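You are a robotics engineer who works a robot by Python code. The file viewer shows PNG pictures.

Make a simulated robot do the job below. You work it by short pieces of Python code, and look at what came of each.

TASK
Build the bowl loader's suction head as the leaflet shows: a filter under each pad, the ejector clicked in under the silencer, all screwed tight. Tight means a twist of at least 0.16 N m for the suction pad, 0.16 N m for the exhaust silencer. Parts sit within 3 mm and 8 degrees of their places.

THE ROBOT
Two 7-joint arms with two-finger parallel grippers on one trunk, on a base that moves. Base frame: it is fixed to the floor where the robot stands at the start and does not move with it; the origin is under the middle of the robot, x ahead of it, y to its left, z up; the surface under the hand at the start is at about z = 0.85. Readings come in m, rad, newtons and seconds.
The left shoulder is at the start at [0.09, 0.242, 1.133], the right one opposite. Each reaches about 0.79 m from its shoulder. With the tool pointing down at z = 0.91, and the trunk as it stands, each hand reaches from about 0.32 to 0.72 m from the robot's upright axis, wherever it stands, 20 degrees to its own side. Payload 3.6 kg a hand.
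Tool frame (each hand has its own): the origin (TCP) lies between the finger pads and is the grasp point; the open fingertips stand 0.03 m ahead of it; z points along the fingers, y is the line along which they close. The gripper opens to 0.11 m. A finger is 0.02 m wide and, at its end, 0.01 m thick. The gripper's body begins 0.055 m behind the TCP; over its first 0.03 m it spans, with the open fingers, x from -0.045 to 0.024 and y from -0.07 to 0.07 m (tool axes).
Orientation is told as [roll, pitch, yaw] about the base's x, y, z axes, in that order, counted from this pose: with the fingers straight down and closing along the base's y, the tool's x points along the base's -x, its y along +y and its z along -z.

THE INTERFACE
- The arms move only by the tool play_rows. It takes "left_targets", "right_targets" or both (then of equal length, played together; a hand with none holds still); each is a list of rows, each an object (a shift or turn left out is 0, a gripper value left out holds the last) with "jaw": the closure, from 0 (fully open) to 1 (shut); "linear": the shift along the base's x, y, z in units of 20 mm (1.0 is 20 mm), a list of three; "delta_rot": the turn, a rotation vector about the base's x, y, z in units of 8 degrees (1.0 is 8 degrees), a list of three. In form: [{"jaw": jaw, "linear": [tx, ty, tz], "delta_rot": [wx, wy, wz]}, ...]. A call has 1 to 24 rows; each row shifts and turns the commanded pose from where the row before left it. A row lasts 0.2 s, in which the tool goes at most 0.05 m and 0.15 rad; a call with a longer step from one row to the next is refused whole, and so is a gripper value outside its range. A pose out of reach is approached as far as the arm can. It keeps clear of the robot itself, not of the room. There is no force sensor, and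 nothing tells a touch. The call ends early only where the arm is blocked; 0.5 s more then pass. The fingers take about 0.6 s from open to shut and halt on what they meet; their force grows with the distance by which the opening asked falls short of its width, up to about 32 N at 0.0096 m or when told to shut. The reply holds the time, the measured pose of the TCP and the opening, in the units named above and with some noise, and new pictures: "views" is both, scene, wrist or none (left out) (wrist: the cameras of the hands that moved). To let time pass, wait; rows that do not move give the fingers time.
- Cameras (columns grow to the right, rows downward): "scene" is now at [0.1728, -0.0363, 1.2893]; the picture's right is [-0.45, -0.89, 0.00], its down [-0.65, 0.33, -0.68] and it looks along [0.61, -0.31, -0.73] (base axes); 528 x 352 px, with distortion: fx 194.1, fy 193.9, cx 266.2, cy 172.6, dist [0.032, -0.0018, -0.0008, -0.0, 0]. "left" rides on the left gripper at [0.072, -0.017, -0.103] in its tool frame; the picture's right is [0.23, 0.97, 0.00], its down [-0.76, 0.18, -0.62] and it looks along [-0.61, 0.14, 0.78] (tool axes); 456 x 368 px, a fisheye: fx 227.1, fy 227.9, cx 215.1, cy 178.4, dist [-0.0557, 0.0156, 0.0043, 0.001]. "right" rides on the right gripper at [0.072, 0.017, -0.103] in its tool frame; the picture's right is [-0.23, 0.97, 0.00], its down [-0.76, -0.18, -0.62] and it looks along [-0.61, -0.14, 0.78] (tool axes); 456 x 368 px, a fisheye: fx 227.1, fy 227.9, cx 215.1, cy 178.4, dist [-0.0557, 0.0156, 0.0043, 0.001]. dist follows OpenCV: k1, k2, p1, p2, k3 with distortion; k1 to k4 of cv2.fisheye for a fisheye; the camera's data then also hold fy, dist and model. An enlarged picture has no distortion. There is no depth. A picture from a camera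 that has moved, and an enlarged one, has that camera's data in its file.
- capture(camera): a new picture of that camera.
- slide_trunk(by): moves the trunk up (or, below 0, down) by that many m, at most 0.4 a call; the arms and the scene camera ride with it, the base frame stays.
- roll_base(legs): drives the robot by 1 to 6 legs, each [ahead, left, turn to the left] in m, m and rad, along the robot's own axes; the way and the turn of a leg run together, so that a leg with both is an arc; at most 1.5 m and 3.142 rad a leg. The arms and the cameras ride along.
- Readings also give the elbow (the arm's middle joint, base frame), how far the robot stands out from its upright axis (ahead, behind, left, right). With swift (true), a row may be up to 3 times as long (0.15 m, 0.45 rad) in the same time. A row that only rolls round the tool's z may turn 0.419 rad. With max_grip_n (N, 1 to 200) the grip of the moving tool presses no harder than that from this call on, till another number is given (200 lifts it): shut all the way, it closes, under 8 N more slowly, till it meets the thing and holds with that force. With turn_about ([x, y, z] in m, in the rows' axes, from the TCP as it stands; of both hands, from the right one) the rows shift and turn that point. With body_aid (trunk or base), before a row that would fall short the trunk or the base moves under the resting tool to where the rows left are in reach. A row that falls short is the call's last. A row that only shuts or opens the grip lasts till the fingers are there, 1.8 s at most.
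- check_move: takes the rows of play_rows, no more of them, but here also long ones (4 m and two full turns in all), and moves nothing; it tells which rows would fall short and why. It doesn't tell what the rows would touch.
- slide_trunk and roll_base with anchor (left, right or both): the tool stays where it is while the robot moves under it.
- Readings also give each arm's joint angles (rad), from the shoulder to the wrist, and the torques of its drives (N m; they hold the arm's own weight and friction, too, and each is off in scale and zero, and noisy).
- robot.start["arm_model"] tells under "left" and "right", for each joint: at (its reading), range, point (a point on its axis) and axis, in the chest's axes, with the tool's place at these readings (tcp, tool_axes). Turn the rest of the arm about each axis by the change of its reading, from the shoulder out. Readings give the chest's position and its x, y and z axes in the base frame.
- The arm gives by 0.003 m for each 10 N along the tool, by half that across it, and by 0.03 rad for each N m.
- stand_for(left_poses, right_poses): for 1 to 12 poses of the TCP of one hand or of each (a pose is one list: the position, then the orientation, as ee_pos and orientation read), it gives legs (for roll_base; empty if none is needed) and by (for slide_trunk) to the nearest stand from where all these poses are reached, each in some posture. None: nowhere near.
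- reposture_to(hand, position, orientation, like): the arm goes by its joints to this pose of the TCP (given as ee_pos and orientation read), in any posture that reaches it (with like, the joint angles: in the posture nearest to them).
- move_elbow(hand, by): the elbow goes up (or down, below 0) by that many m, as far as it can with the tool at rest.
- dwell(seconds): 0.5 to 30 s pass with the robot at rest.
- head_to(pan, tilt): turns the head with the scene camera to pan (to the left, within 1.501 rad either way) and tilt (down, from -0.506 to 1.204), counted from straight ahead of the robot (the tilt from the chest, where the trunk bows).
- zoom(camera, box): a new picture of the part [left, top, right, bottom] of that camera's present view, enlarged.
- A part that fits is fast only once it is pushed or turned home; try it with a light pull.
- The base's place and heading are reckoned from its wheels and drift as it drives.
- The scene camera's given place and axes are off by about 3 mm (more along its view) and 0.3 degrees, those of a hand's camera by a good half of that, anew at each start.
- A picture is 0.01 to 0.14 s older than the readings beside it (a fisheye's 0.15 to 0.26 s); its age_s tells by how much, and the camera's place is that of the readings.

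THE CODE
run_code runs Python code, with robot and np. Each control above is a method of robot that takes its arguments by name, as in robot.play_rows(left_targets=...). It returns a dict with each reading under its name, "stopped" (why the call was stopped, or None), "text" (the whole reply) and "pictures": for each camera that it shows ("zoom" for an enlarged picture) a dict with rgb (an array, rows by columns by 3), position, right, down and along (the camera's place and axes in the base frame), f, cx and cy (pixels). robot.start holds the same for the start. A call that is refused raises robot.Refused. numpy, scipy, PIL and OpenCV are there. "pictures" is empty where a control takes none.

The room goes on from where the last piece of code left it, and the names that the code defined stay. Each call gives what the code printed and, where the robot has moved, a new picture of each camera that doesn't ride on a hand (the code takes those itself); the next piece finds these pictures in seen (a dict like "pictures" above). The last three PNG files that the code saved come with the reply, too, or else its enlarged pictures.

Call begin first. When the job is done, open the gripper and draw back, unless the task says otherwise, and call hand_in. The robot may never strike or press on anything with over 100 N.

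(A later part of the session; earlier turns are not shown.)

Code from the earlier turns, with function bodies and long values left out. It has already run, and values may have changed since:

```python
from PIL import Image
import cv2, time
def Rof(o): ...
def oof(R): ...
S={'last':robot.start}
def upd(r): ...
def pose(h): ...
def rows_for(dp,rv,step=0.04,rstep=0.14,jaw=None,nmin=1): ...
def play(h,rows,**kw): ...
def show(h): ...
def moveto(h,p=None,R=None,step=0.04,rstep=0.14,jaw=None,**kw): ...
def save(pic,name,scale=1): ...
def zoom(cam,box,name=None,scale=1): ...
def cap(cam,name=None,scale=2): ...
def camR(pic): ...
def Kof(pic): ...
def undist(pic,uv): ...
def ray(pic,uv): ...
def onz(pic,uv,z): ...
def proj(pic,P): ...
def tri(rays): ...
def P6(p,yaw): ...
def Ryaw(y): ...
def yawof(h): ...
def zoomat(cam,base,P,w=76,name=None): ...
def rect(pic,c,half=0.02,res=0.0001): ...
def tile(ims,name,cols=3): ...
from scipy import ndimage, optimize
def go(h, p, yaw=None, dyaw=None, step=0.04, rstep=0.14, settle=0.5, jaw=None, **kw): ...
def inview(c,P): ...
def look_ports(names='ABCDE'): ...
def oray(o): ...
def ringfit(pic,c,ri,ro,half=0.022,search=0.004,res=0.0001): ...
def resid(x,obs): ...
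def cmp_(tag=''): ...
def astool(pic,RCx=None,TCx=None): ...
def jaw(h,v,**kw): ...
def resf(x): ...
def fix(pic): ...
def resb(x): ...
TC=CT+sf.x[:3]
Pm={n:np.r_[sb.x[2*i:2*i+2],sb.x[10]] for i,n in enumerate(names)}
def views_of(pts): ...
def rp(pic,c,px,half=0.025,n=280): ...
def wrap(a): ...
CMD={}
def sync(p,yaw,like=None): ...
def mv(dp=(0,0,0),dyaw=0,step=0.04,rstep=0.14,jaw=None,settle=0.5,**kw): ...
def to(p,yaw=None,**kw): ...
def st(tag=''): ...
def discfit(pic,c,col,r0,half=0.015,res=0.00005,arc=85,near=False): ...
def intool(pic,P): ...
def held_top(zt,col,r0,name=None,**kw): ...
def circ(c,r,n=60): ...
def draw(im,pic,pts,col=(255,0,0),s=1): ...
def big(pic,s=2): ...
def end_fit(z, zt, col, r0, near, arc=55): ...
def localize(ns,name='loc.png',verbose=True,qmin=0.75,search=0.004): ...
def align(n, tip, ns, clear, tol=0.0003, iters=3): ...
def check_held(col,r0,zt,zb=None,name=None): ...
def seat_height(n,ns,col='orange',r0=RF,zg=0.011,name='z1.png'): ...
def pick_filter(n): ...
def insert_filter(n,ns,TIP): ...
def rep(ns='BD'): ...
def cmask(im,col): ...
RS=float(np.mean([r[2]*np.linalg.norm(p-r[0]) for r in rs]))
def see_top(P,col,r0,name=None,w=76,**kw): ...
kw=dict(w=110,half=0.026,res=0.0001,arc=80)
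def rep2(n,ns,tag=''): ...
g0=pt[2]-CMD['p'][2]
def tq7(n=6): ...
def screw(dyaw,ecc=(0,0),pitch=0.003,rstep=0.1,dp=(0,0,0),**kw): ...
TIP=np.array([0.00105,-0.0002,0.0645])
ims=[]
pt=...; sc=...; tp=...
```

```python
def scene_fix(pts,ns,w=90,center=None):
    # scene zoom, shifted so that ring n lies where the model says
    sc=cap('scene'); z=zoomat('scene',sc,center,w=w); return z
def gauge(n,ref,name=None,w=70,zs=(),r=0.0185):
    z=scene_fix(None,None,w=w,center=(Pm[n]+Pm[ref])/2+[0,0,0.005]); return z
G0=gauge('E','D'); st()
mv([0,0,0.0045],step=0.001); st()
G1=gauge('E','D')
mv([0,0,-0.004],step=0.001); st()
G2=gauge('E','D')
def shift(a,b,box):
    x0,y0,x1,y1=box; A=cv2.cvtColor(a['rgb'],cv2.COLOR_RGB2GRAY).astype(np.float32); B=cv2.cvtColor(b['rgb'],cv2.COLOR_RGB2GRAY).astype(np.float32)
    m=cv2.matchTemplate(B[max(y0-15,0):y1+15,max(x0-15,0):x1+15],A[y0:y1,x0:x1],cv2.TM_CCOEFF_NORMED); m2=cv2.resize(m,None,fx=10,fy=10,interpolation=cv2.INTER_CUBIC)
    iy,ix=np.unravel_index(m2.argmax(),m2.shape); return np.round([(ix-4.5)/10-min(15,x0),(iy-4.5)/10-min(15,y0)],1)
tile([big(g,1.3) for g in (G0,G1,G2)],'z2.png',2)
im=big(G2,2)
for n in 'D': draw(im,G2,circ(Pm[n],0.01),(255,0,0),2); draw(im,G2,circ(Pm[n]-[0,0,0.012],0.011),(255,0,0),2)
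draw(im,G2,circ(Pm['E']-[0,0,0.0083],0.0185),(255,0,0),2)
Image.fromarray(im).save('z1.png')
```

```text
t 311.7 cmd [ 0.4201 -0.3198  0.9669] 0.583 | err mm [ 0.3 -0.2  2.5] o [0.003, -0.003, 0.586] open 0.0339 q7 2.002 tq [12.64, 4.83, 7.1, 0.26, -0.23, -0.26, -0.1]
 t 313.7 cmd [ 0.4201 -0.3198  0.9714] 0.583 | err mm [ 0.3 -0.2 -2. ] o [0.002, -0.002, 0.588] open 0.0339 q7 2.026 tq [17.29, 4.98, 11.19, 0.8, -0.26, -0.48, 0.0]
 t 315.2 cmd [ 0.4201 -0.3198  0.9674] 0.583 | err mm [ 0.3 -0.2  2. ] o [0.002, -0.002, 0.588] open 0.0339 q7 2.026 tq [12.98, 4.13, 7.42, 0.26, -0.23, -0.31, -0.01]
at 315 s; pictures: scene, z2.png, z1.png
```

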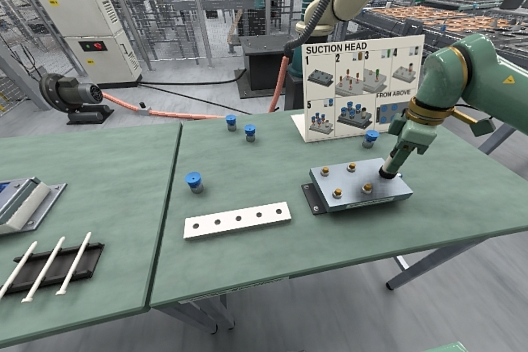

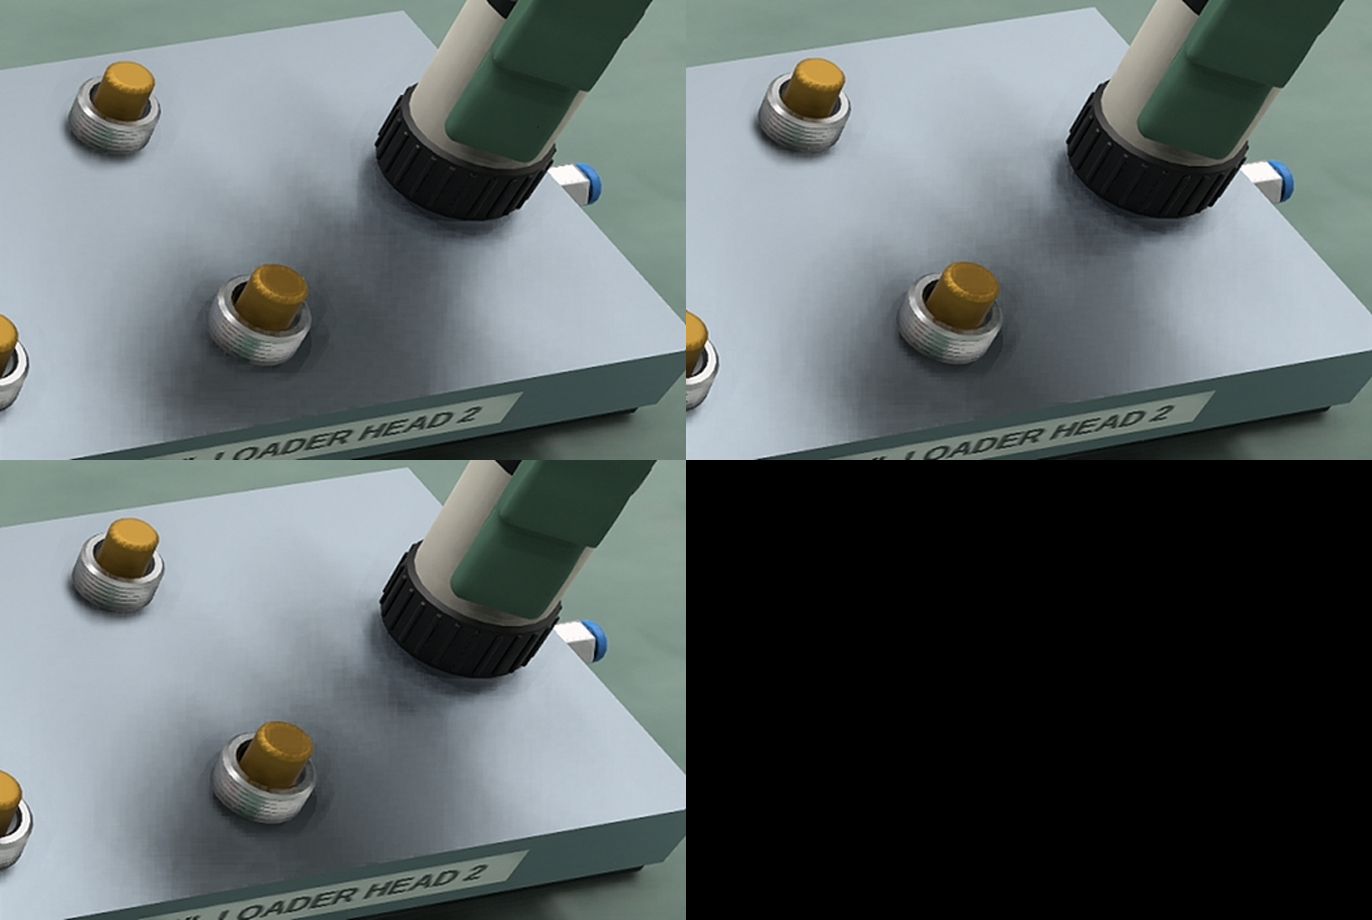

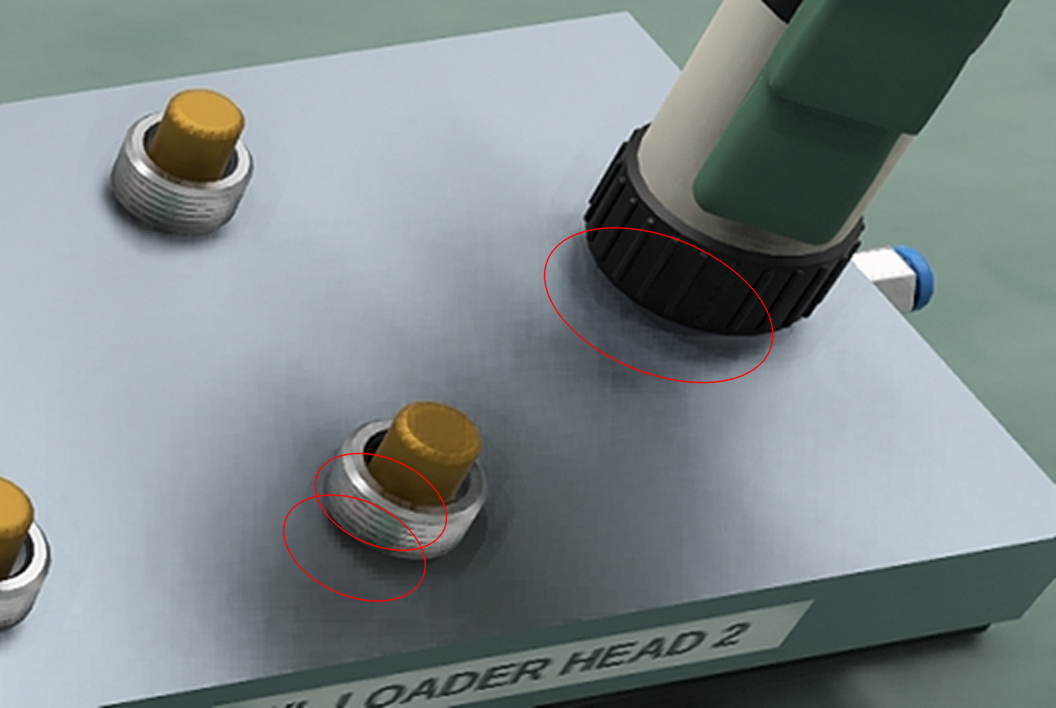

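```python
def regrip(n,ns,yaw0,ztcp,jaw_open,force,iters=2):
    jaw('right',jaw_open); 
    mv([0,0,0],yaw0-CMD['yaw'],rstep=0.3)
    for i in range(iters+1):
        pt,Rt,c=localize(ns,verbose=False); e=np.r_[Pm[n][:2],ztcp]-pt
        if np.linalg.norm(e[:2])<0.0004 and abs(e[2])<0.001 or i==iters: break
        assert np.linalg.norm(e)<0.006, e
        mv(e*[0.8,0.8,1],step=0.003)
    ecc=Rt.T@(np.r_[Pm[n][:2],pt[2]]-pt); print('  regrip ecc',np.round(ecc*1000,2),'z',round(pt[2],4),'q7',S['last']['right_joint angles'][6])
    jaw('right',1.0,max_grip_n=force); upd(robot.dwell(seconds=0.5)); return ecc,pt
def turn(total,ecc,step=0.7,lim=0.1,pitch=0.0015,base=-0.03):
    done=0
    while done<total-1e-6:
        d=min(step,total-done,2.9-S['last']['right_joint angles'][6])
        if d<0.05: break
        r=screw(-d,(ecc[0],0),pitch=pitch); t0=r['right_joint torques'][6]; t7=tq7(2); done+=d; r=S['last']
        print('  turned',round(done,2),'q7',r['right_joint angles'][6],'tq7',t0,t7,'err',np.round((np.array(r['right_ee_pos'])-CMD['p'])*1000,1),'z',r['right_ee_pos'][2],'tq',r['right_joint torques'][:3],'open',r['right_opening'])
        if t7-base>lim: return done,True
    return done,False
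ecc,pt=regrip('E','ABCD',-0.8,0.970,0.45,9)
Q,Qs,z=see_top(Pm['E']+[0,0,0.0585],'dark',RS,**kw) if False else (0,0,0)
G3=gauge('E','D')
print(turn(5.6,ecc))
G4=gauge('E','D'); tile([big(g,1.3) for g in (G3,G4)],'z2.png',2)
```

```text
regrip ecc [-0.13 -0.21  0.  ] z 0.9701 q7 -2.688
  turned 0.7 q7 -2.011 tq7 0.0 -0.105 err [1.6 1.1 2.4] z 0.9697 tq [11.52, -0.18, 7.05] open 0.034
  turned 1.4 q7 -1.318 tq7 0.05 -0.045 err [1.6 1.1 2.4] z 0.9696 tq [11.46, 0.78, 6.76] open 0.034
  turned 2.1 q7 -0.641 tq7 -0.02 -0.01 err [1.5 1.2 2.4] z 0.9694 tq [11.33, 1.58, 7.31] open 0.034
  turned 2.8 q7 0.037 tq7 0.04 -0.07 err [1.5 1.5 2.2] z 0.969 tq [11.79, 2.2, 6.77] open 0.034
  turned 3.5 q7 0.705 tq7 0.0 -0.045 err [1.4 1.5 2.2] z 0.9689 tq [10.95, 3.33, 6.83] open 0.034
  turned 4.2 q7 1.365 tq7 -0.08 -0.09 err [1.5 1.5 2.2] z 0.9687 tq [14.14, 4.13, 8.83] open 0.034
  turned 4.9 q7 2.039 tq7 -0.02 -0.07 err [1.6 1.5 2.3] z 0.9686 tq [14.07, 5.01, 9.06] open 0.034
  turned 5.6 q7 2.676 tq7 -0.02 -0.065 err [1.5 1.5 2.3] z 0.9685 tq [14.09, 5.89, 8.67] open 0.034
(5.6, False)
at 347 s; pictures: scene, loc.png, z2.png
```

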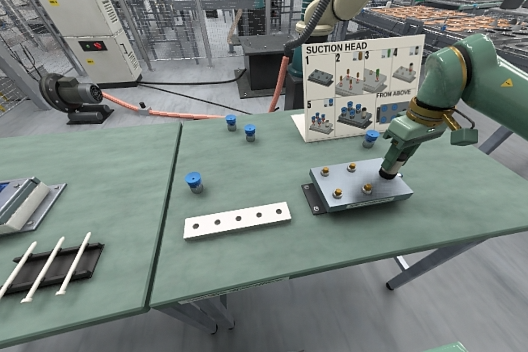

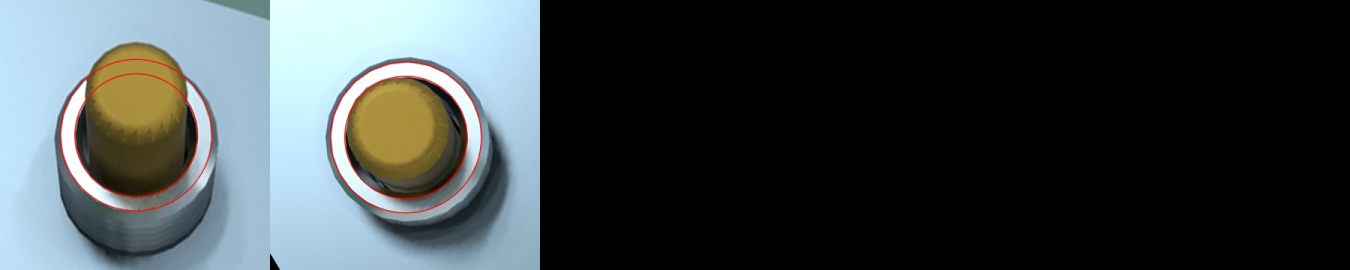

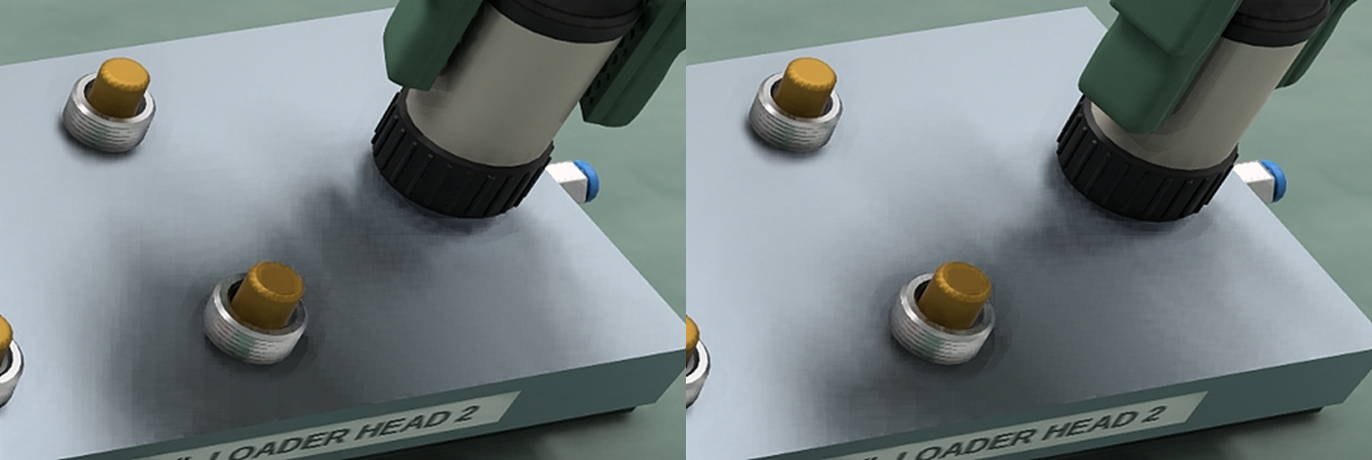

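```python
ecc,pt=regrip('E','ABCD',-0.8,0.969,0.45,9)
G3=gauge('E','D')
print(turn(5.6,ecc,step=0.5))
G4=gauge('E','D'); tile([big(g,1.3) for g in (G3,G4)],'z2.png',2)
```

```text
regrip ecc [ 0.26 -0.29 -0.  ] z 0.9694 q7 -2.686
  turned 0.5 q7 -2.204 tq7 0.04 -0.065 err [2.  0.9 3.7] z 0.9688 tq [11.08, -0.32, 6.32] open 0.0343
  turned 1.0 q7 -1.707 tq7 0.03 -0.07 err [2.1 0.9 3.7] z 0.9687 tq [11.97, 0.0, 7.72] open 0.0343
  turned 1.5 q7 -1.218 tq7 -0.1 -0.045 err [2.3 0.9 3.7] z 0.9686 tq [12.17, 0.5, 7.71] open 0.0343
  turned 2.0 q7 -0.737 tq7 0.04 -0.065 err [2.4 0.7 3.8] z 0.9685 tq [10.94, 0.42, 6.51] open 0.0343
  turned 2.5 q7 -0.25 tq7 0.01 -0.025 err [2.4 0.5 3.8] z 0.9684 tq [12.45, 1.42, 7.92] open 0.0343
  turned 3.0 q7 0.23 tq7 0.03 -0.05 err [2.4 0.3 3.7] z 0.9682 tq [12.64, 1.92, 7.74] open 0.0343
  turned 3.5 q7 0.707 tq7 0.06 -0.04 err [2.3 0.3 3.7] z 0.9681 tq [12.42, 2.57, 7.24] open 0.0343
  turned 4.0 q7 1.183 tq7 0.0 -0.11 err [2.1 0.1 3.7] z 0.968 tq [12.51, 3.4, 7.36] open 0.0343
  turned 4.5 q7 1.651 tq7 -0.03 0.005 err [1.4 0.8 3.8] z 0.968 tq [12.38, 3.78, 7.43] open 0.0343
  turned 5.0 q7 2.131 tq7 0.02 -0.015 err [1.2 1.  3.9] z 0.9679 tq [12.75, 4.05, 7.61] open 0.0343
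  turned 5.5 q7 2.588 tq7 0.04 0.01 err [1.2 1.1 3.8] z 0.9677 tq [13.83, 4.93, 8.21] open 0.0343
  turned 5.6 q7 2.679 tq7 0.03 0.03 err [1.2 1.2 3.8] z 0.9677 tq [13.51, 5.74, 8.02] open 0.0343
(5.6, False)
at 385 s; pictures: scene, loc.png, z2.png
```

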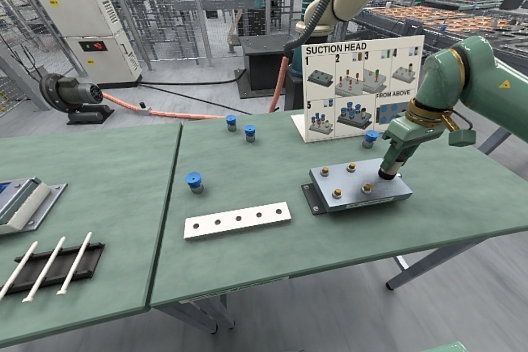

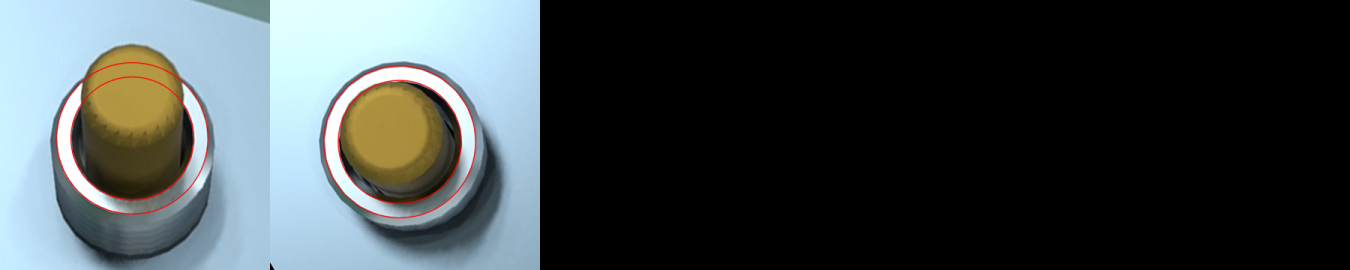

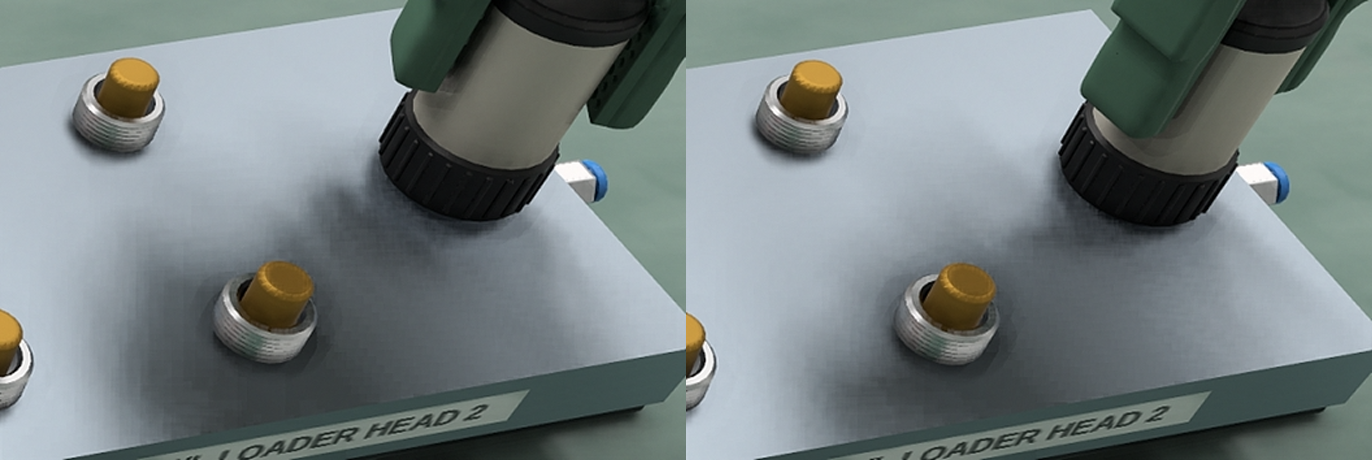

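```python
def unwrap_img(z,zs,r,ecc=(0,0),amax=55,na=441):
    zt_=astool(z); az=np.arctan2(TC[1],TC[0])+np.radians(np.linspace(-amax,amax,na))
    P=np.array([[ecc[0]+r*np.cos(a),ecc[1]+r*np.sin(a),zz] for zz in zs for a in az])
    uv=proj(zt_,P).reshape(len(zs),na,2).astype(np.float32); return cv2.remap(z['rgb'],uv[...,0],uv[...,1],cv2.INTER_CUBIC)
def ribs(zc,r,ecc,dz=0.005,N=24):
    c=cap('right'); z=zoomat('right',astool(c),[r*0.8,0.003,zc]); im=unwrap_img(z,np.linspace(zc+dz*1.8,zc-dz*1.8,72),r,ecc)
    g=im[16:56].astype(float).mean((0,2)); g=g-ndimage.gaussian_filter1d(g,25); a=np.radians(np.linspace(-55,55,len(g))); w=np.hanning(len(g))
    sp=[(abs((g*w*np.exp(-1j*k*a)).sum()),k) for k in range(14,50)]
    ph=np.angle((g*w*np.exp(-1j*N*a)).sum())/N
    return np.degrees(ph),max(sp)[1],im,g
def bright(im): return np.clip(im.astype(float)*(200/max(np.percentile(im,98),1)),0,255).astype(np.uint8)
ecc,pt=regrip('E','ABCD',-0.8,0.968,0.45,9)
ims=[]; ph,k,im,g=ribs(0.056,0.019,ecc); print(ph,k); ims.append(bright(im))
for i in range(6):
    r=screw(-0.1,(ecc[0],0),pitch=0.0015,rstep=0.05); t0=r['right_joint torques'][6]; t7=tq7(4); ph,k,im,g=ribs(0.056,0.019,ecc); ims.append(bright(im)); print(round(CMD['yaw'],2),'tq7',t0,t7,'rib phase',round(ph,2),k,S['last']['right_joint angles'][6])
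    if t7>0.2: break
tile([cv2.resize(i,None,fx=2,fy=1.5) for i in ims],'z2.png',1)
```

```text
regrip ecc [ 0.07 -0.59 -0.  ] z 0.9678 q7 -2.684
0.05165743335358301 26
-0.9 tq7 0.01 -0.02 rib phase 0.66 26 -2.592
-1.0 tq7 0.07 -0.015 rib phase 0.86 26 -2.496
-1.1 tq7 -0.03 -0.037 rib phase 0.79 26 -2.402
-1.2 tq7 0.03 -0.022 rib phase 0.76 26 -2.3
-1.3 tq7 -0.04 -0.048 rib phase 0.81 26 -2.206
-1.4 tq7 0.04 -0.048 rib phase 0.67 26 -2.101
at 412 s; pictures: scene, loc.png, z2.png
```

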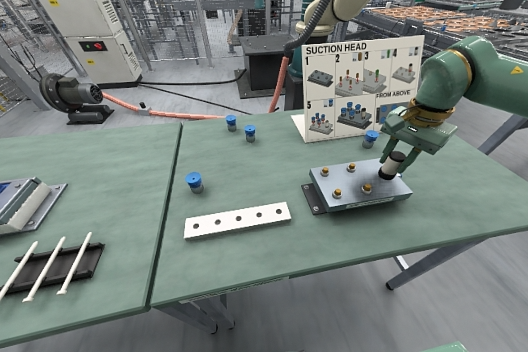

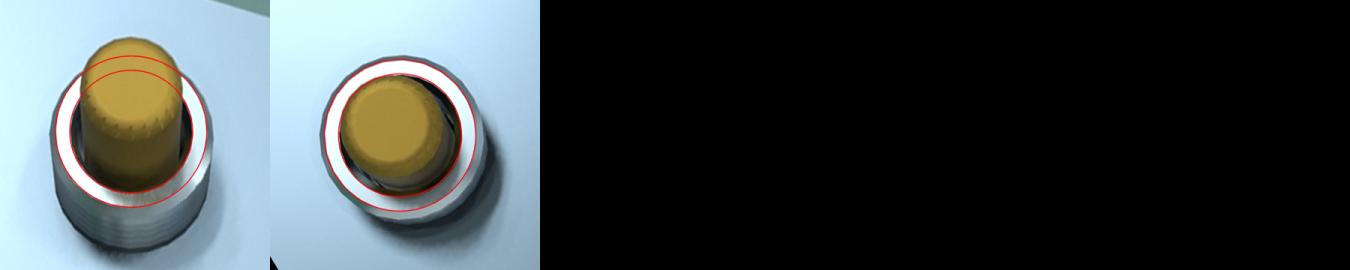

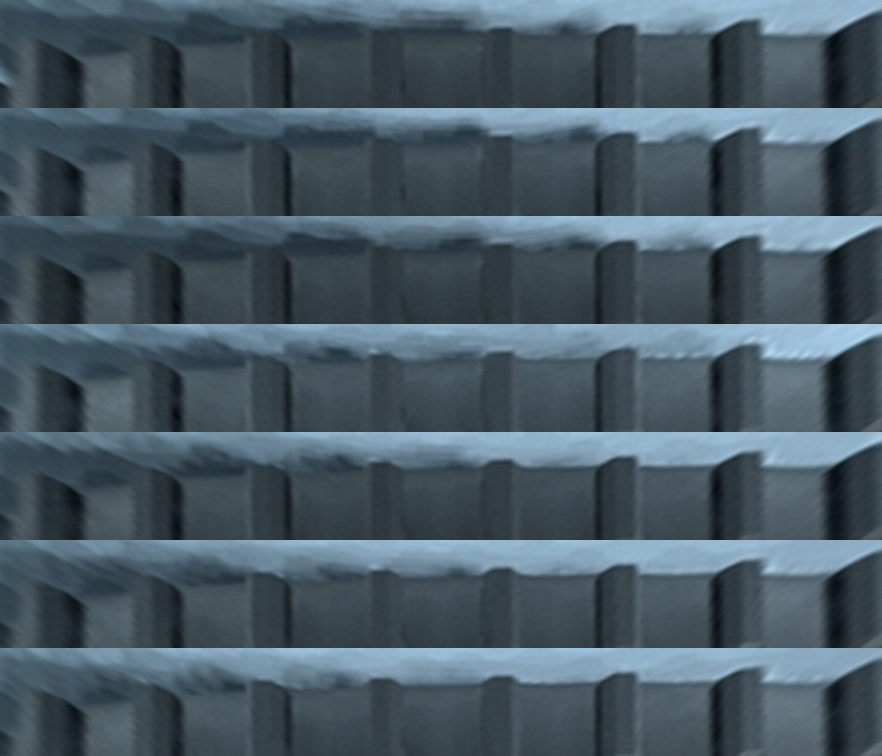

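```python
def run_down(ecc,zc,rr,N,step=0.35,lim=0.12,slipdeg=1.5,nmax=20,pitch=0.0015,nt=2):
    ph0,k,im,g=ribs(zc,rr,ecc,N=N); ims=[bright(im)]; per=360/N; done=0; hit=False
    for i in range(nmax):
        d=min(step,2.85-S['last']['right_joint angles'][6])
        if d<0.05: break
        r=screw(-d,(ecc[0],0),pitch=pitch); t0=r['right_joint torques'][6]; t7=tq7(nt); done+=d
        ph,k,im,g=ribs(zc,rr,ecc,N=N); ims.append(bright(im)); dph=(ph-ph0+per/2)%per-per/2; r=S['last']
        print('  turned',round(done,2),'q7',r['right_joint angles'][6],'tq7',t0,t7,'slip',round(dph,2),k,'z',r['right_ee_pos'][2],'err',np.round((np.array(r['right_ee_pos'])-CMD['p'])*1000,1),r['right_joint torques'][:3])
        if t7>lim or abs(dph)>slipdeg: hit=True; break
    tile([cv2.resize(i,None,fx=1.5,fy=1) for i in ims],'z2.png',2); return done,hit
print(run_down(ecc,0.054,0.019,25))
```

```text
turned 0.35 q7 -1.763 tq7 0.04 -0.03 slip 0.05 26 z 0.9679 err [2.  0.8 6. ] [11.05, 0.16, 6.48]
  turned 0.7 q7 -1.414 tq7 0.04 -0.07 slip -0.02 26 z 0.9678 err [2.1 0.8 6. ] [12.37, 0.55, 7.73]
  turned 1.05 q7 -1.068 tq7 0.05 -0.07 slip -0.19 26 z 0.9677 err [2.1 0.7 6. ] [12.28, 0.76, 7.49]
  turned 1.4 q7 -0.731 tq7 0.02 -0.01 slip -0.25 26 z 0.9676 err [2.1 0.6 6. ] [12.74, 0.89, 8.38]
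  turned 1.75 q7 -0.394 tq7 0.06 -0.035 slip -0.31 26 z 0.9671 err [0.7 0.1 5.6] [12.27, 1.88, 7.87]
  turned 2.1 q7 -0.056 tq7 0.23 0.11 slip 3.42 26 z 0.9671 err [ 1.  -0.1  5.7] [11.56, 2.55, 6.93]
(2.1, True)
at 424 s; pictures: scene, z2.png
```

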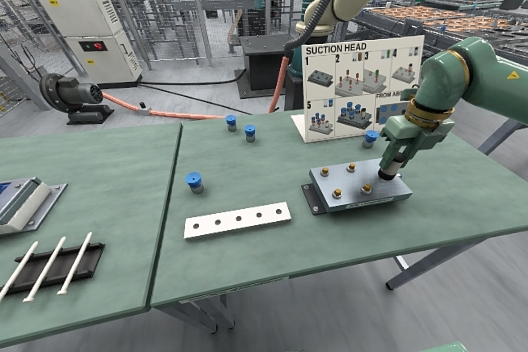

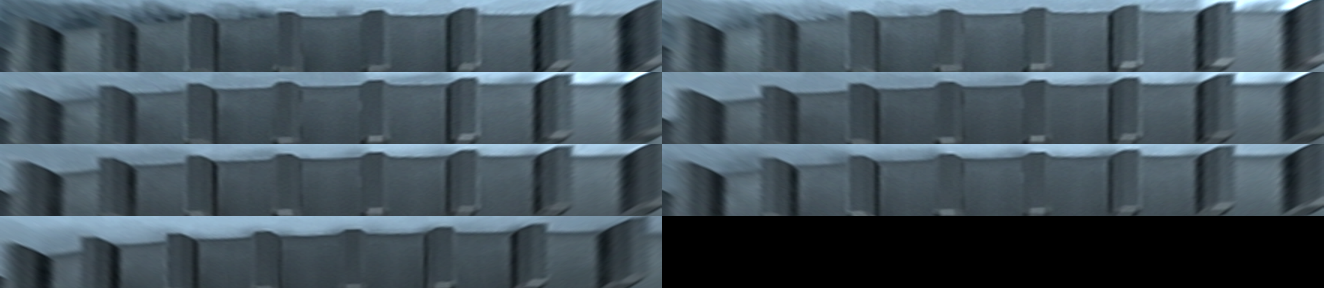

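```python
def tighten(ecc,zc,rr,N,force,step=0.04,n=6,target=0.33):
    jaw('right',1.0,max_grip_n=force); upd(robot.dwell(seconds=0.5))
    ph0,k,im,g=ribs(zc,rr,ecc,N=N); per=360/N; tot=0
    for i in range(n):
        r=screw(-step,(ecc[0],0),pitch=0.0015,rstep=step/2+1e-6); t0=r['right_joint torques'][6]; t7=tq7(4)
        ph,k,im,g=ribs(zc,rr,ecc,N=N); dph=(ph-ph0+per/2)%per-per/2; ph0=ph
        print('  step',i,'tq7',t0,t7,'slip',round(dph,2),'of',round(np.degrees(step),2),'open',S['last']['right_opening'])
        if t7>target: break
tighten(ecc,0.054,0.019,25,18)
```

```text
step 0 tq7 0.3 0.225 slip 0.04 of 2.29 open 0.0332
  step 1 tq7 0.26 0.263 slip -0.07 of 2.29 open 0.0332
  step 2 tq7 0.27 0.245 slip 0.0 of 2.29 open 0.0332
  step 3 tq7 0.3 0.225 slip -0.03 of 2.29 open 0.0332
  step 4 tq7 0.49 0.49 slip 0.84 of 2.29 open 0.0332
at 439 s; pictures: scene, 1301_zoom.png, 1308_zoom.png, 1315_zoom.png
```

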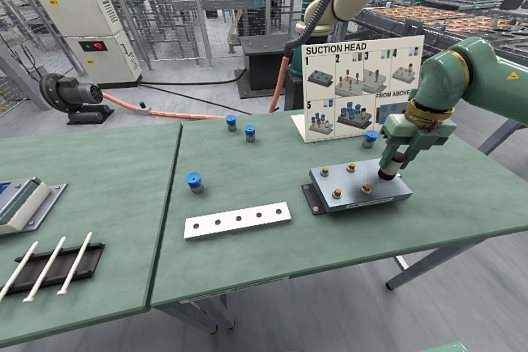

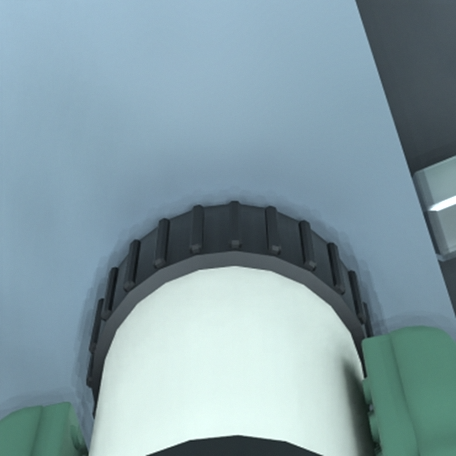

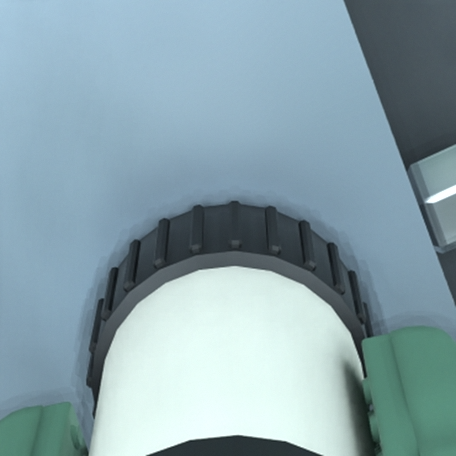

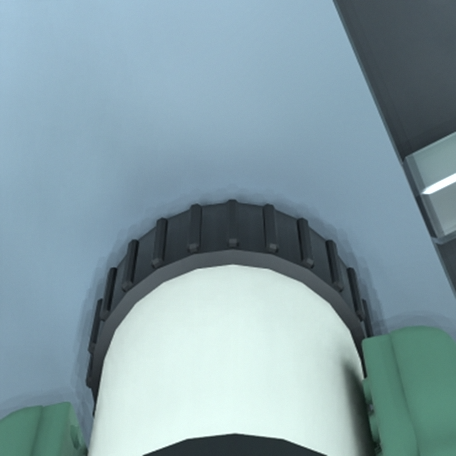

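```python
jaw('right',0.4); upd(robot.dwell(seconds=0.5)); print('tq7 free',tq7(4))
mv([0,0,0.075],step=0.015); st()
sync(np.round(np.array(S['last']['right_ee_pos']),3),CMD['yaw']); upd(robot.dwell(seconds=0.5)); st(); print(S['last']['text'])
sc=cap('scene'); save(zoomat('scene',sc,Pm['E']+[0.03,0,0.02],w=90),'z2.png',2)
PP={n:onz(sc,uv,0.905) for n,uv in dict(p1=(193,177.5),p2=(231,117),p3=(249.5,128.5),p4=(372,134.5)).items()}; print(PP)
save(zoom('scene',[215,105,275,145]),'z1.png',2)
```

```text
tq7 free -0.037
 t 444.0 cmd [ 0.4187 -0.3207  1.0364] 2.583 | err mm [ 1.7 -0.   4.6] o [-0.001, 0.001, 2.581] open 0.066 q7 -0.026 tq [11.71, 0.35, 6.34, -0.23, -0.06, 0.05, -0.03]
 t 445.0 cmd [ 0.42  -0.321  1.041] 2.583 | err mm [-0.1  0.7  0.3] o [-0.001, 0.001, 2.581] open 0.066 q7 -0.028 tq [11.6, -0.56, 6.59, -0.26, 0.06, 0.09, -0.02]
t: 445.0
left_ee_pos: [0.4746, 0.3496, 1.2161]
left_orientation: [-0.002, 0.001, 0.314]
left_opening: 0.1099
left_joint angles: [2.691, 1.035, -1.634, 2.037, -1.843, 2.597, -2.445]
left_joint torques: [8.49, -5.73, 4.96, -3.33, -0.06, 0.13, 0.0]
left_elbow: [0.4209, 0.5987, 1.2744]
right_ee_pos: [0.4199, -0.3203, 1.0413]
right_orientation: [-0.001, 0.001, 2.581]
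right_opening: 0.066
right_joint angles: [1.778, 1.218, -1.246, 1.827, -2.407, 2.417, -0.028]
right_joint torques: [11.6, -0.56, 6.59, -0.26, 0.06, 0.09, -0.02]
right_elbow: [0.1535, -0.384, 1.1403]
trunk travel left (down, up): [-0.245, 0.518]
robot x, y, heading: [0.0816, 0.1821, -0.289]
stands out: [0.557, 0.308, 0.561, 0.594]
chest position: [0.1537, 0.1646, 1.1336]
chest axes: [[0.9395, -0.2775, -0.2006], [0.2833, 0.959, 0.0001], [0.1924, -0.0569, 0.9797]]
head pan, tilt: [-0.202, 0.801]
{'p1': array([0.65631751, 0.12393773, 0.905     ]), 'p2': array([ 0.90056779, -0.07647724,  0.905     ]), 'p3': array([ 0.79802021, -0.10582606,  0.905     ]), 'p4': array([ 0.57107129, -0.45067388,  0.905     ])}
at 445 s; pictures: scene, z2.png, z1.png
```

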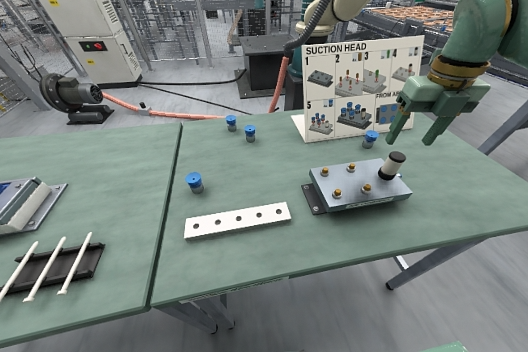

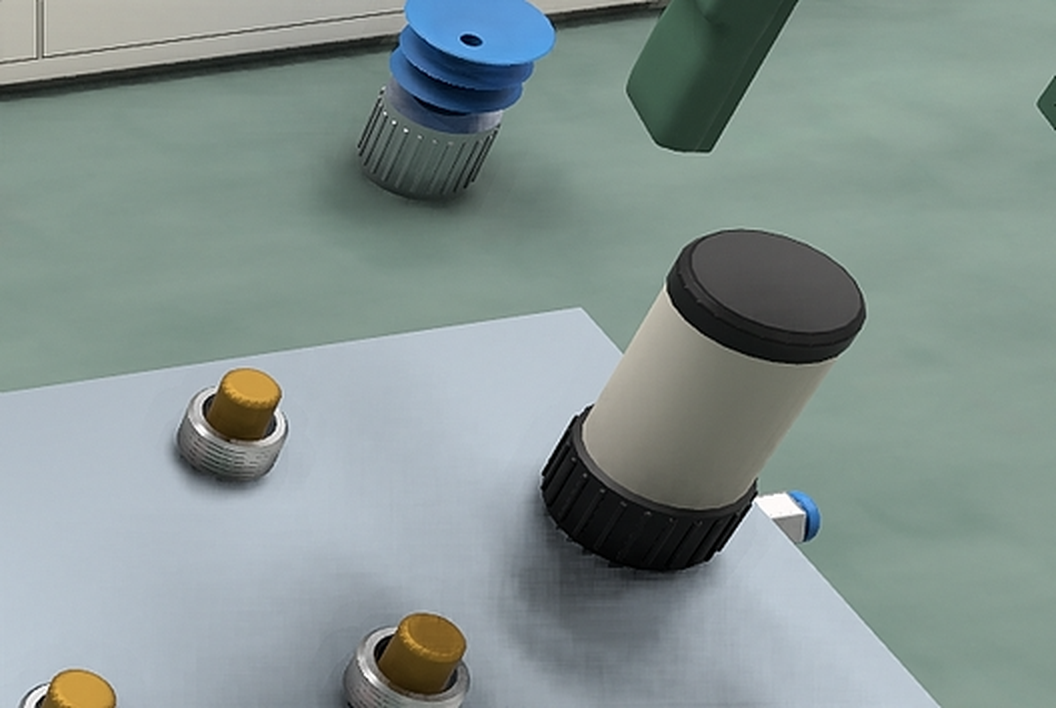

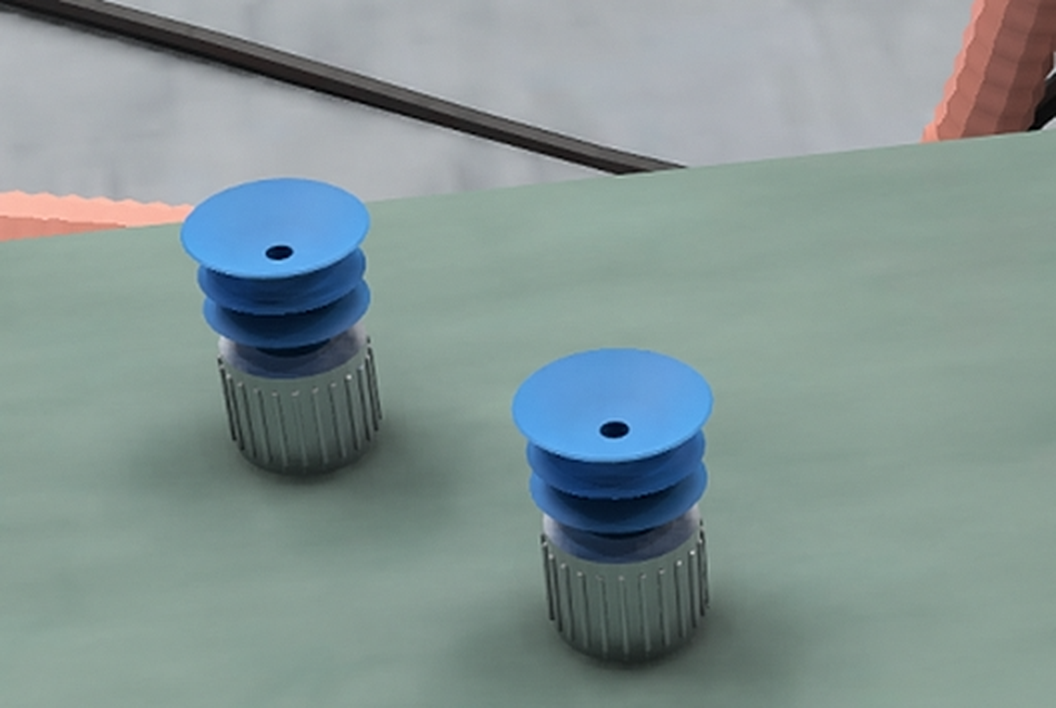

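```python
for n,p in PP.items():
    rows=rows_for(np.r_[p[:2],0.91]-CMD['p'],[0,0,0],step=0.1)
    print(n,robot.check_move(right_targets=rows)['text'])
    print('   ',robot.stand_for(right_poses=[P6([p[0],p[1],0.9],-2),P6([p[0],p[1],1.0],-2)])['text'].replace('\n',' '))
P=PP['p1']
to([0.5,-0.1,1.05],-3.0,settle=0); to([P[0],P[1],1.0],-3.4,jaw=0.3); st()
c=fix(cap('right','r.png')); S1=fix(zoomat('right',c,P-[0,0,0.02],w=100))
to([P[0],P[1],1.0],-0.9); st()
c=fix(cap('right')); S2=fix(zoomat('right',c,P-[0,0,0.02],w=100))
tile([big(S1,1.5),big(S2,1.5)],'z2.png',2)
```

```text
p1 every row is in reach
    legs: [[0.075, 0.075, 0.0]] by: 0.0
p2 right hand would fall short: row 4, 5, 6 (row 4: the arm is stretched; short by 0.048 m and 0.0 rad; no clear posture reaches the last pose from here; it does with the base 0.2 m ahead and 0.0 to the left and the trunk moved by -0.15; with body_aid the robot looks for a place from which the rows are in reach)
    legs: [[0.15, -0.075, 0.0], [0.0, 0.0, 1.571]] by: 0.0
p3 right hand would fall short: row 4, 5 (row 4: the arm is stretched; short by 0.025 m and 0.0 rad; no clear posture reaches the last pose from here; it does with the base 0.1 m ahead and 0.0 to the left and the trunk moved by -0.15; with body_aid the robot looks for a place from which the rows are in reach)
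    legs: [[0.075, 0.075, 0.0], [0.0, 0.0, 0.524]] by: 0.0
p4 every row is in reach
    legs: [[0.075, -0.075, 0.0], [0.0, 0.0, 0.262]] by: 0.0
 t 449.2 cmd [0.6563 0.1239 1.    ] 2.883 | err mm [-0.3  0.3 -0.2] o [0.002, -0.003, 2.883] open 0.0773 q7 0.187 tq [16.73, 0.99, 3.83, 0.93, 0.01, 0.0, 0.04]
 t 453.6 cmd [0.6563 0.1239 1.    ] -0.9 | err mm [-1.7 -0.1 -0.2] o [-0.001, 0.003, -0.902] open 0.0773 q7 -2.227 tq [17.44, 0.97, 3.63, -1.46, 0.0, 0.11, -0.03]
at 454 s; pictures: scene, r.png, z2.png
```

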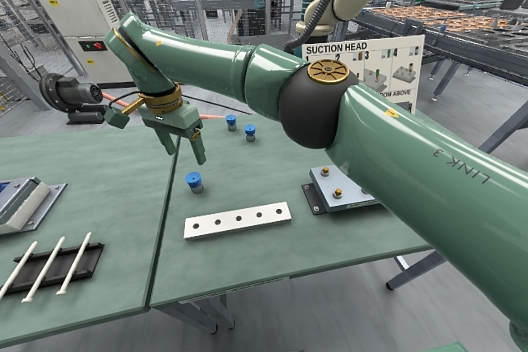

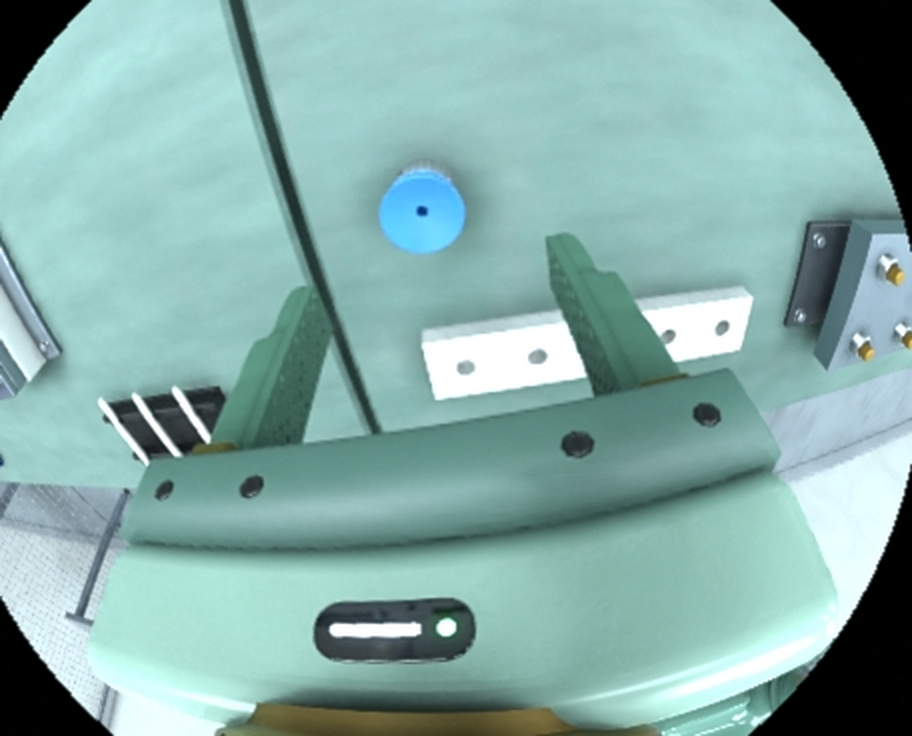

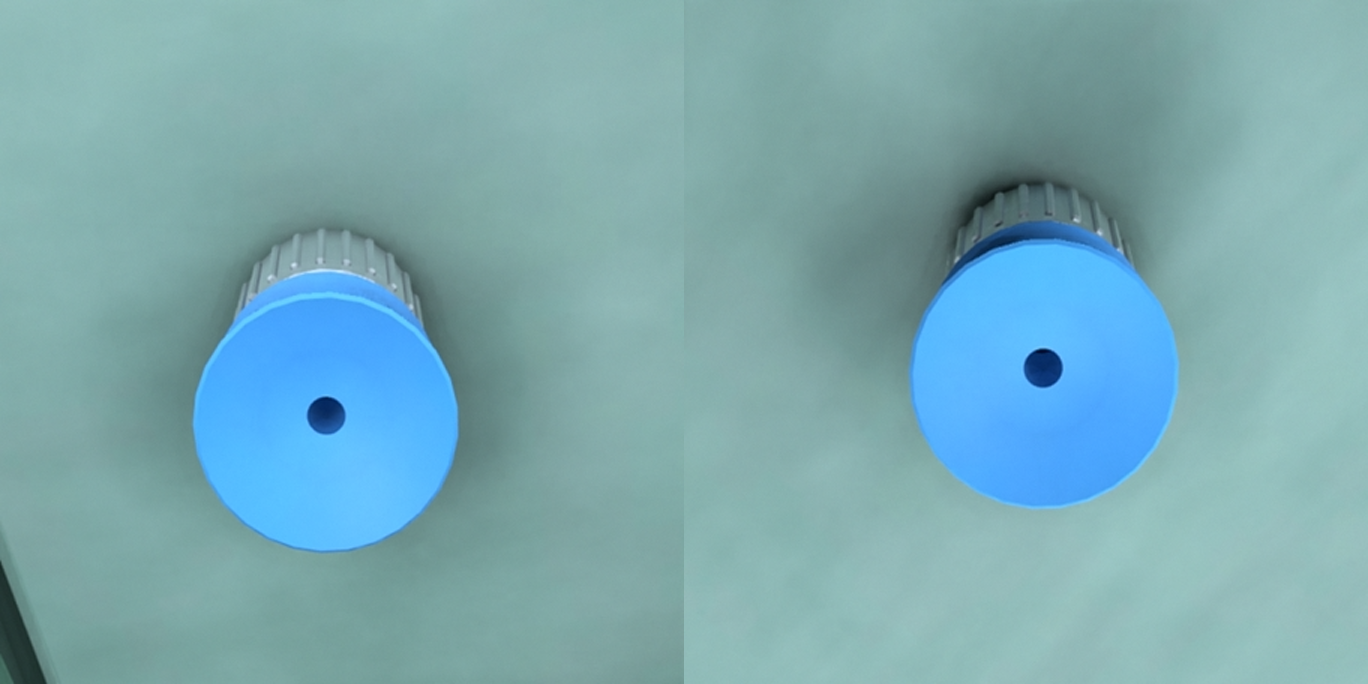

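```python
rs=[]; P=np.array([0.659,0.124,0.905])
for s_ in (S1,S2):
    Q,r,e,im=discfit(s_,P,'blue',0.02,half=0.035,res=0.0001,arc=100); print(Q,r,e); d=Q-s_['position']; rs.append((s_['position'],d/np.linalg.norm(d),r/np.linalg.norm(d)))
p,e=tri([r[:2] for r in rs]); print(p,e,[r[2]*np.linalg.norm(p-r[0]) for r in rs]); PP['p1']=p; RP=float(np.mean([r[2]*np.linalg.norm(p-r[0]) for r in rs]))
ims=[]
for s_ in (S1,S2):
    im=big(s_,1.5)
    for zz,rr in [(p[2],RP),(0.85,0.016),(0.876,0.016)]: draw(im,s_,circ([p[0],p[1],zz],rr),(255,0,0),1.5)
    ims.append(im)
tile(ims,'z2.png',2)
sc=cap('scene'); zs=zoomat('scene',sc,p-[0,0,0.03],w=50); im=big(zs,2)
Q,r,e,_=discfit(zs,p,'blue',RP,half=0.04,res=0.0001,arc=90); print('scene',Q,r)
for zz,rr in [(p[2],RP),(0.85,0.016),(0.876,0.016)]: draw(im,zs,circ([Q[0],Q[1],zz],rr),(255,0,0),2)
Image.fromarray(im).save('z1.png')
```

```text
[0.65722312 0.12741055 0.905     ] 0.019665523837355554 0.030462693480086057
[0.65577872 0.13036226 0.905     ] 0.01952801184344193 0.03193012551651157
[0.6561575  0.12861572 0.90056141] [np.float64(0.0005273677218317741), np.float64(0.0005273677218320318)] [np.float64(0.020102752201515195), np.float64(0.01997031516171024)]
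scene [0.66124718 0.12385952 0.90056141] 0.019972203494091557
at 454 s; pictures: z2.png, z1.png
```

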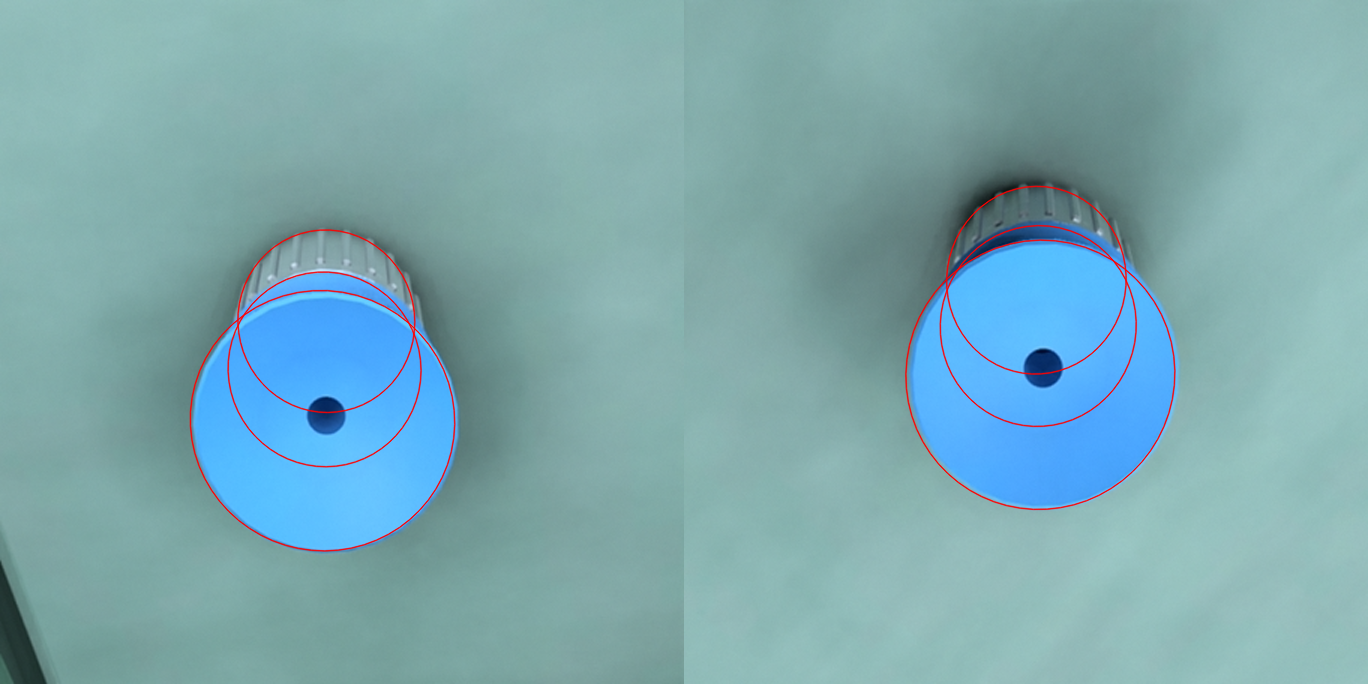

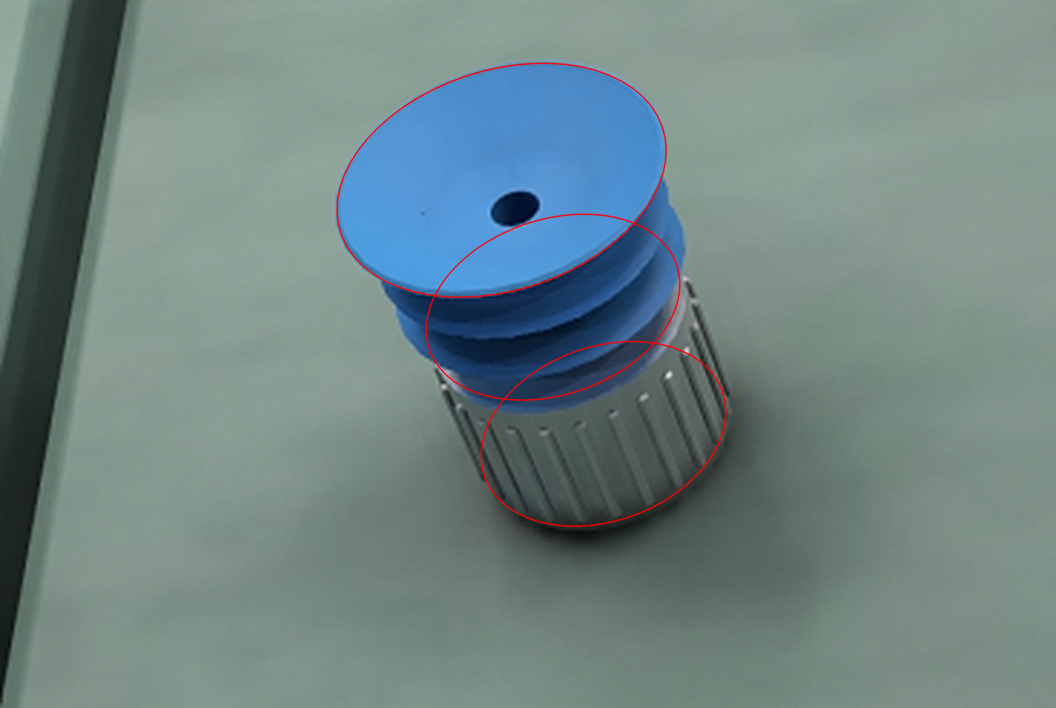

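```python
RP=0.0200
kp=dict(w=125,half=0.03,res=0.0001)
def cupfit(z,P,half=0.032,res=0.0001):
    # full-circle fit of the cup's rim from the far arc (silhouette)
    return discfit(z,P,'blue',RP,half=half,res=res,arc=100)
def approach_pad(P,zts=(0.045,0.015)):
    for zt in zts:
        Q,Qs,z=see_top(P,'blue',RP,'z1.png',arc=100,**kp); v=intool(z,Qs); assert np.linalg.norm(v[:2])<0.008,v
        P=Q; mv(z['Rt']@(v-[0,0,zt]),step=0.01)
    Q,Qs,z=see_top(P,'blue',RP,'z1.png',arc=100,**kp); v=intool(z,Qs); return Q,v,z
P=PP['p1']
to([P[0],P[1],0.975],-1.2,jaw=0.42); st()
Q,v,z=approach_pad(P,(0.04,0.015,0.0))
mv(z['Rt']@(v-[0,0,-0.008]),step=0.004); st()
Q,Qs,z=see_top(Q,'blue',RP,'z1.png',arc=100,**kp); cap('right','r.png')
```

```text
t 455.1 cmd [0.6562 0.1286 0.975 ] -1.2 | err mm [ 0.4  0.1 -0.8] o [-0.002, -0.002, -1.197] open 0.0642 q7 -1.894 tq [17.61, 1.61, 3.75, -0.83, 0.1, 0.08, -0.03]
  rim [0.6564 0.1291 0.9006] r 20.04 res 0.03 in tool mm [-1.74  0.84 75.46] scaled [-1.6   0.87 75.14]
  rim [0.6578 0.1286 0.9006] r 20.07 res 0.035 in tool mm [ 0.16  0.11 41.09] scaled [ 0.4   0.16 40.61]
  rim [0.6584 0.1283 0.9006] r 20.15 res 0.033 in tool mm [-0.79  0.05 14.98] scaled [-0.23  0.17 14.1 ]
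  rim [0.6565 0.128  0.9006] r 20.09 res 0.033 in tool mm [-0.51 -0.2   0.31] scaled [-0.18 -0.13 -0.16]
 t 461.0 cmd [0.6578 0.1274 0.8923] -1.2 | err mm [0.5 1.9 0.4] o [-0.002, -0.002, -1.195] open 0.0642 q7 -1.843 tq [17.35, -0.53, 4.08, -0.18, 0.12, 0.04, -0.03]
  rim [0.6582 0.1284 0.9006] r 20.21 res 0.031 in tool mm [-1.31 -0.46 -6.32] scaled [-0.54 -0.29 -7.32]
at 461 s; pictures: scene, z1.png, r.png
```

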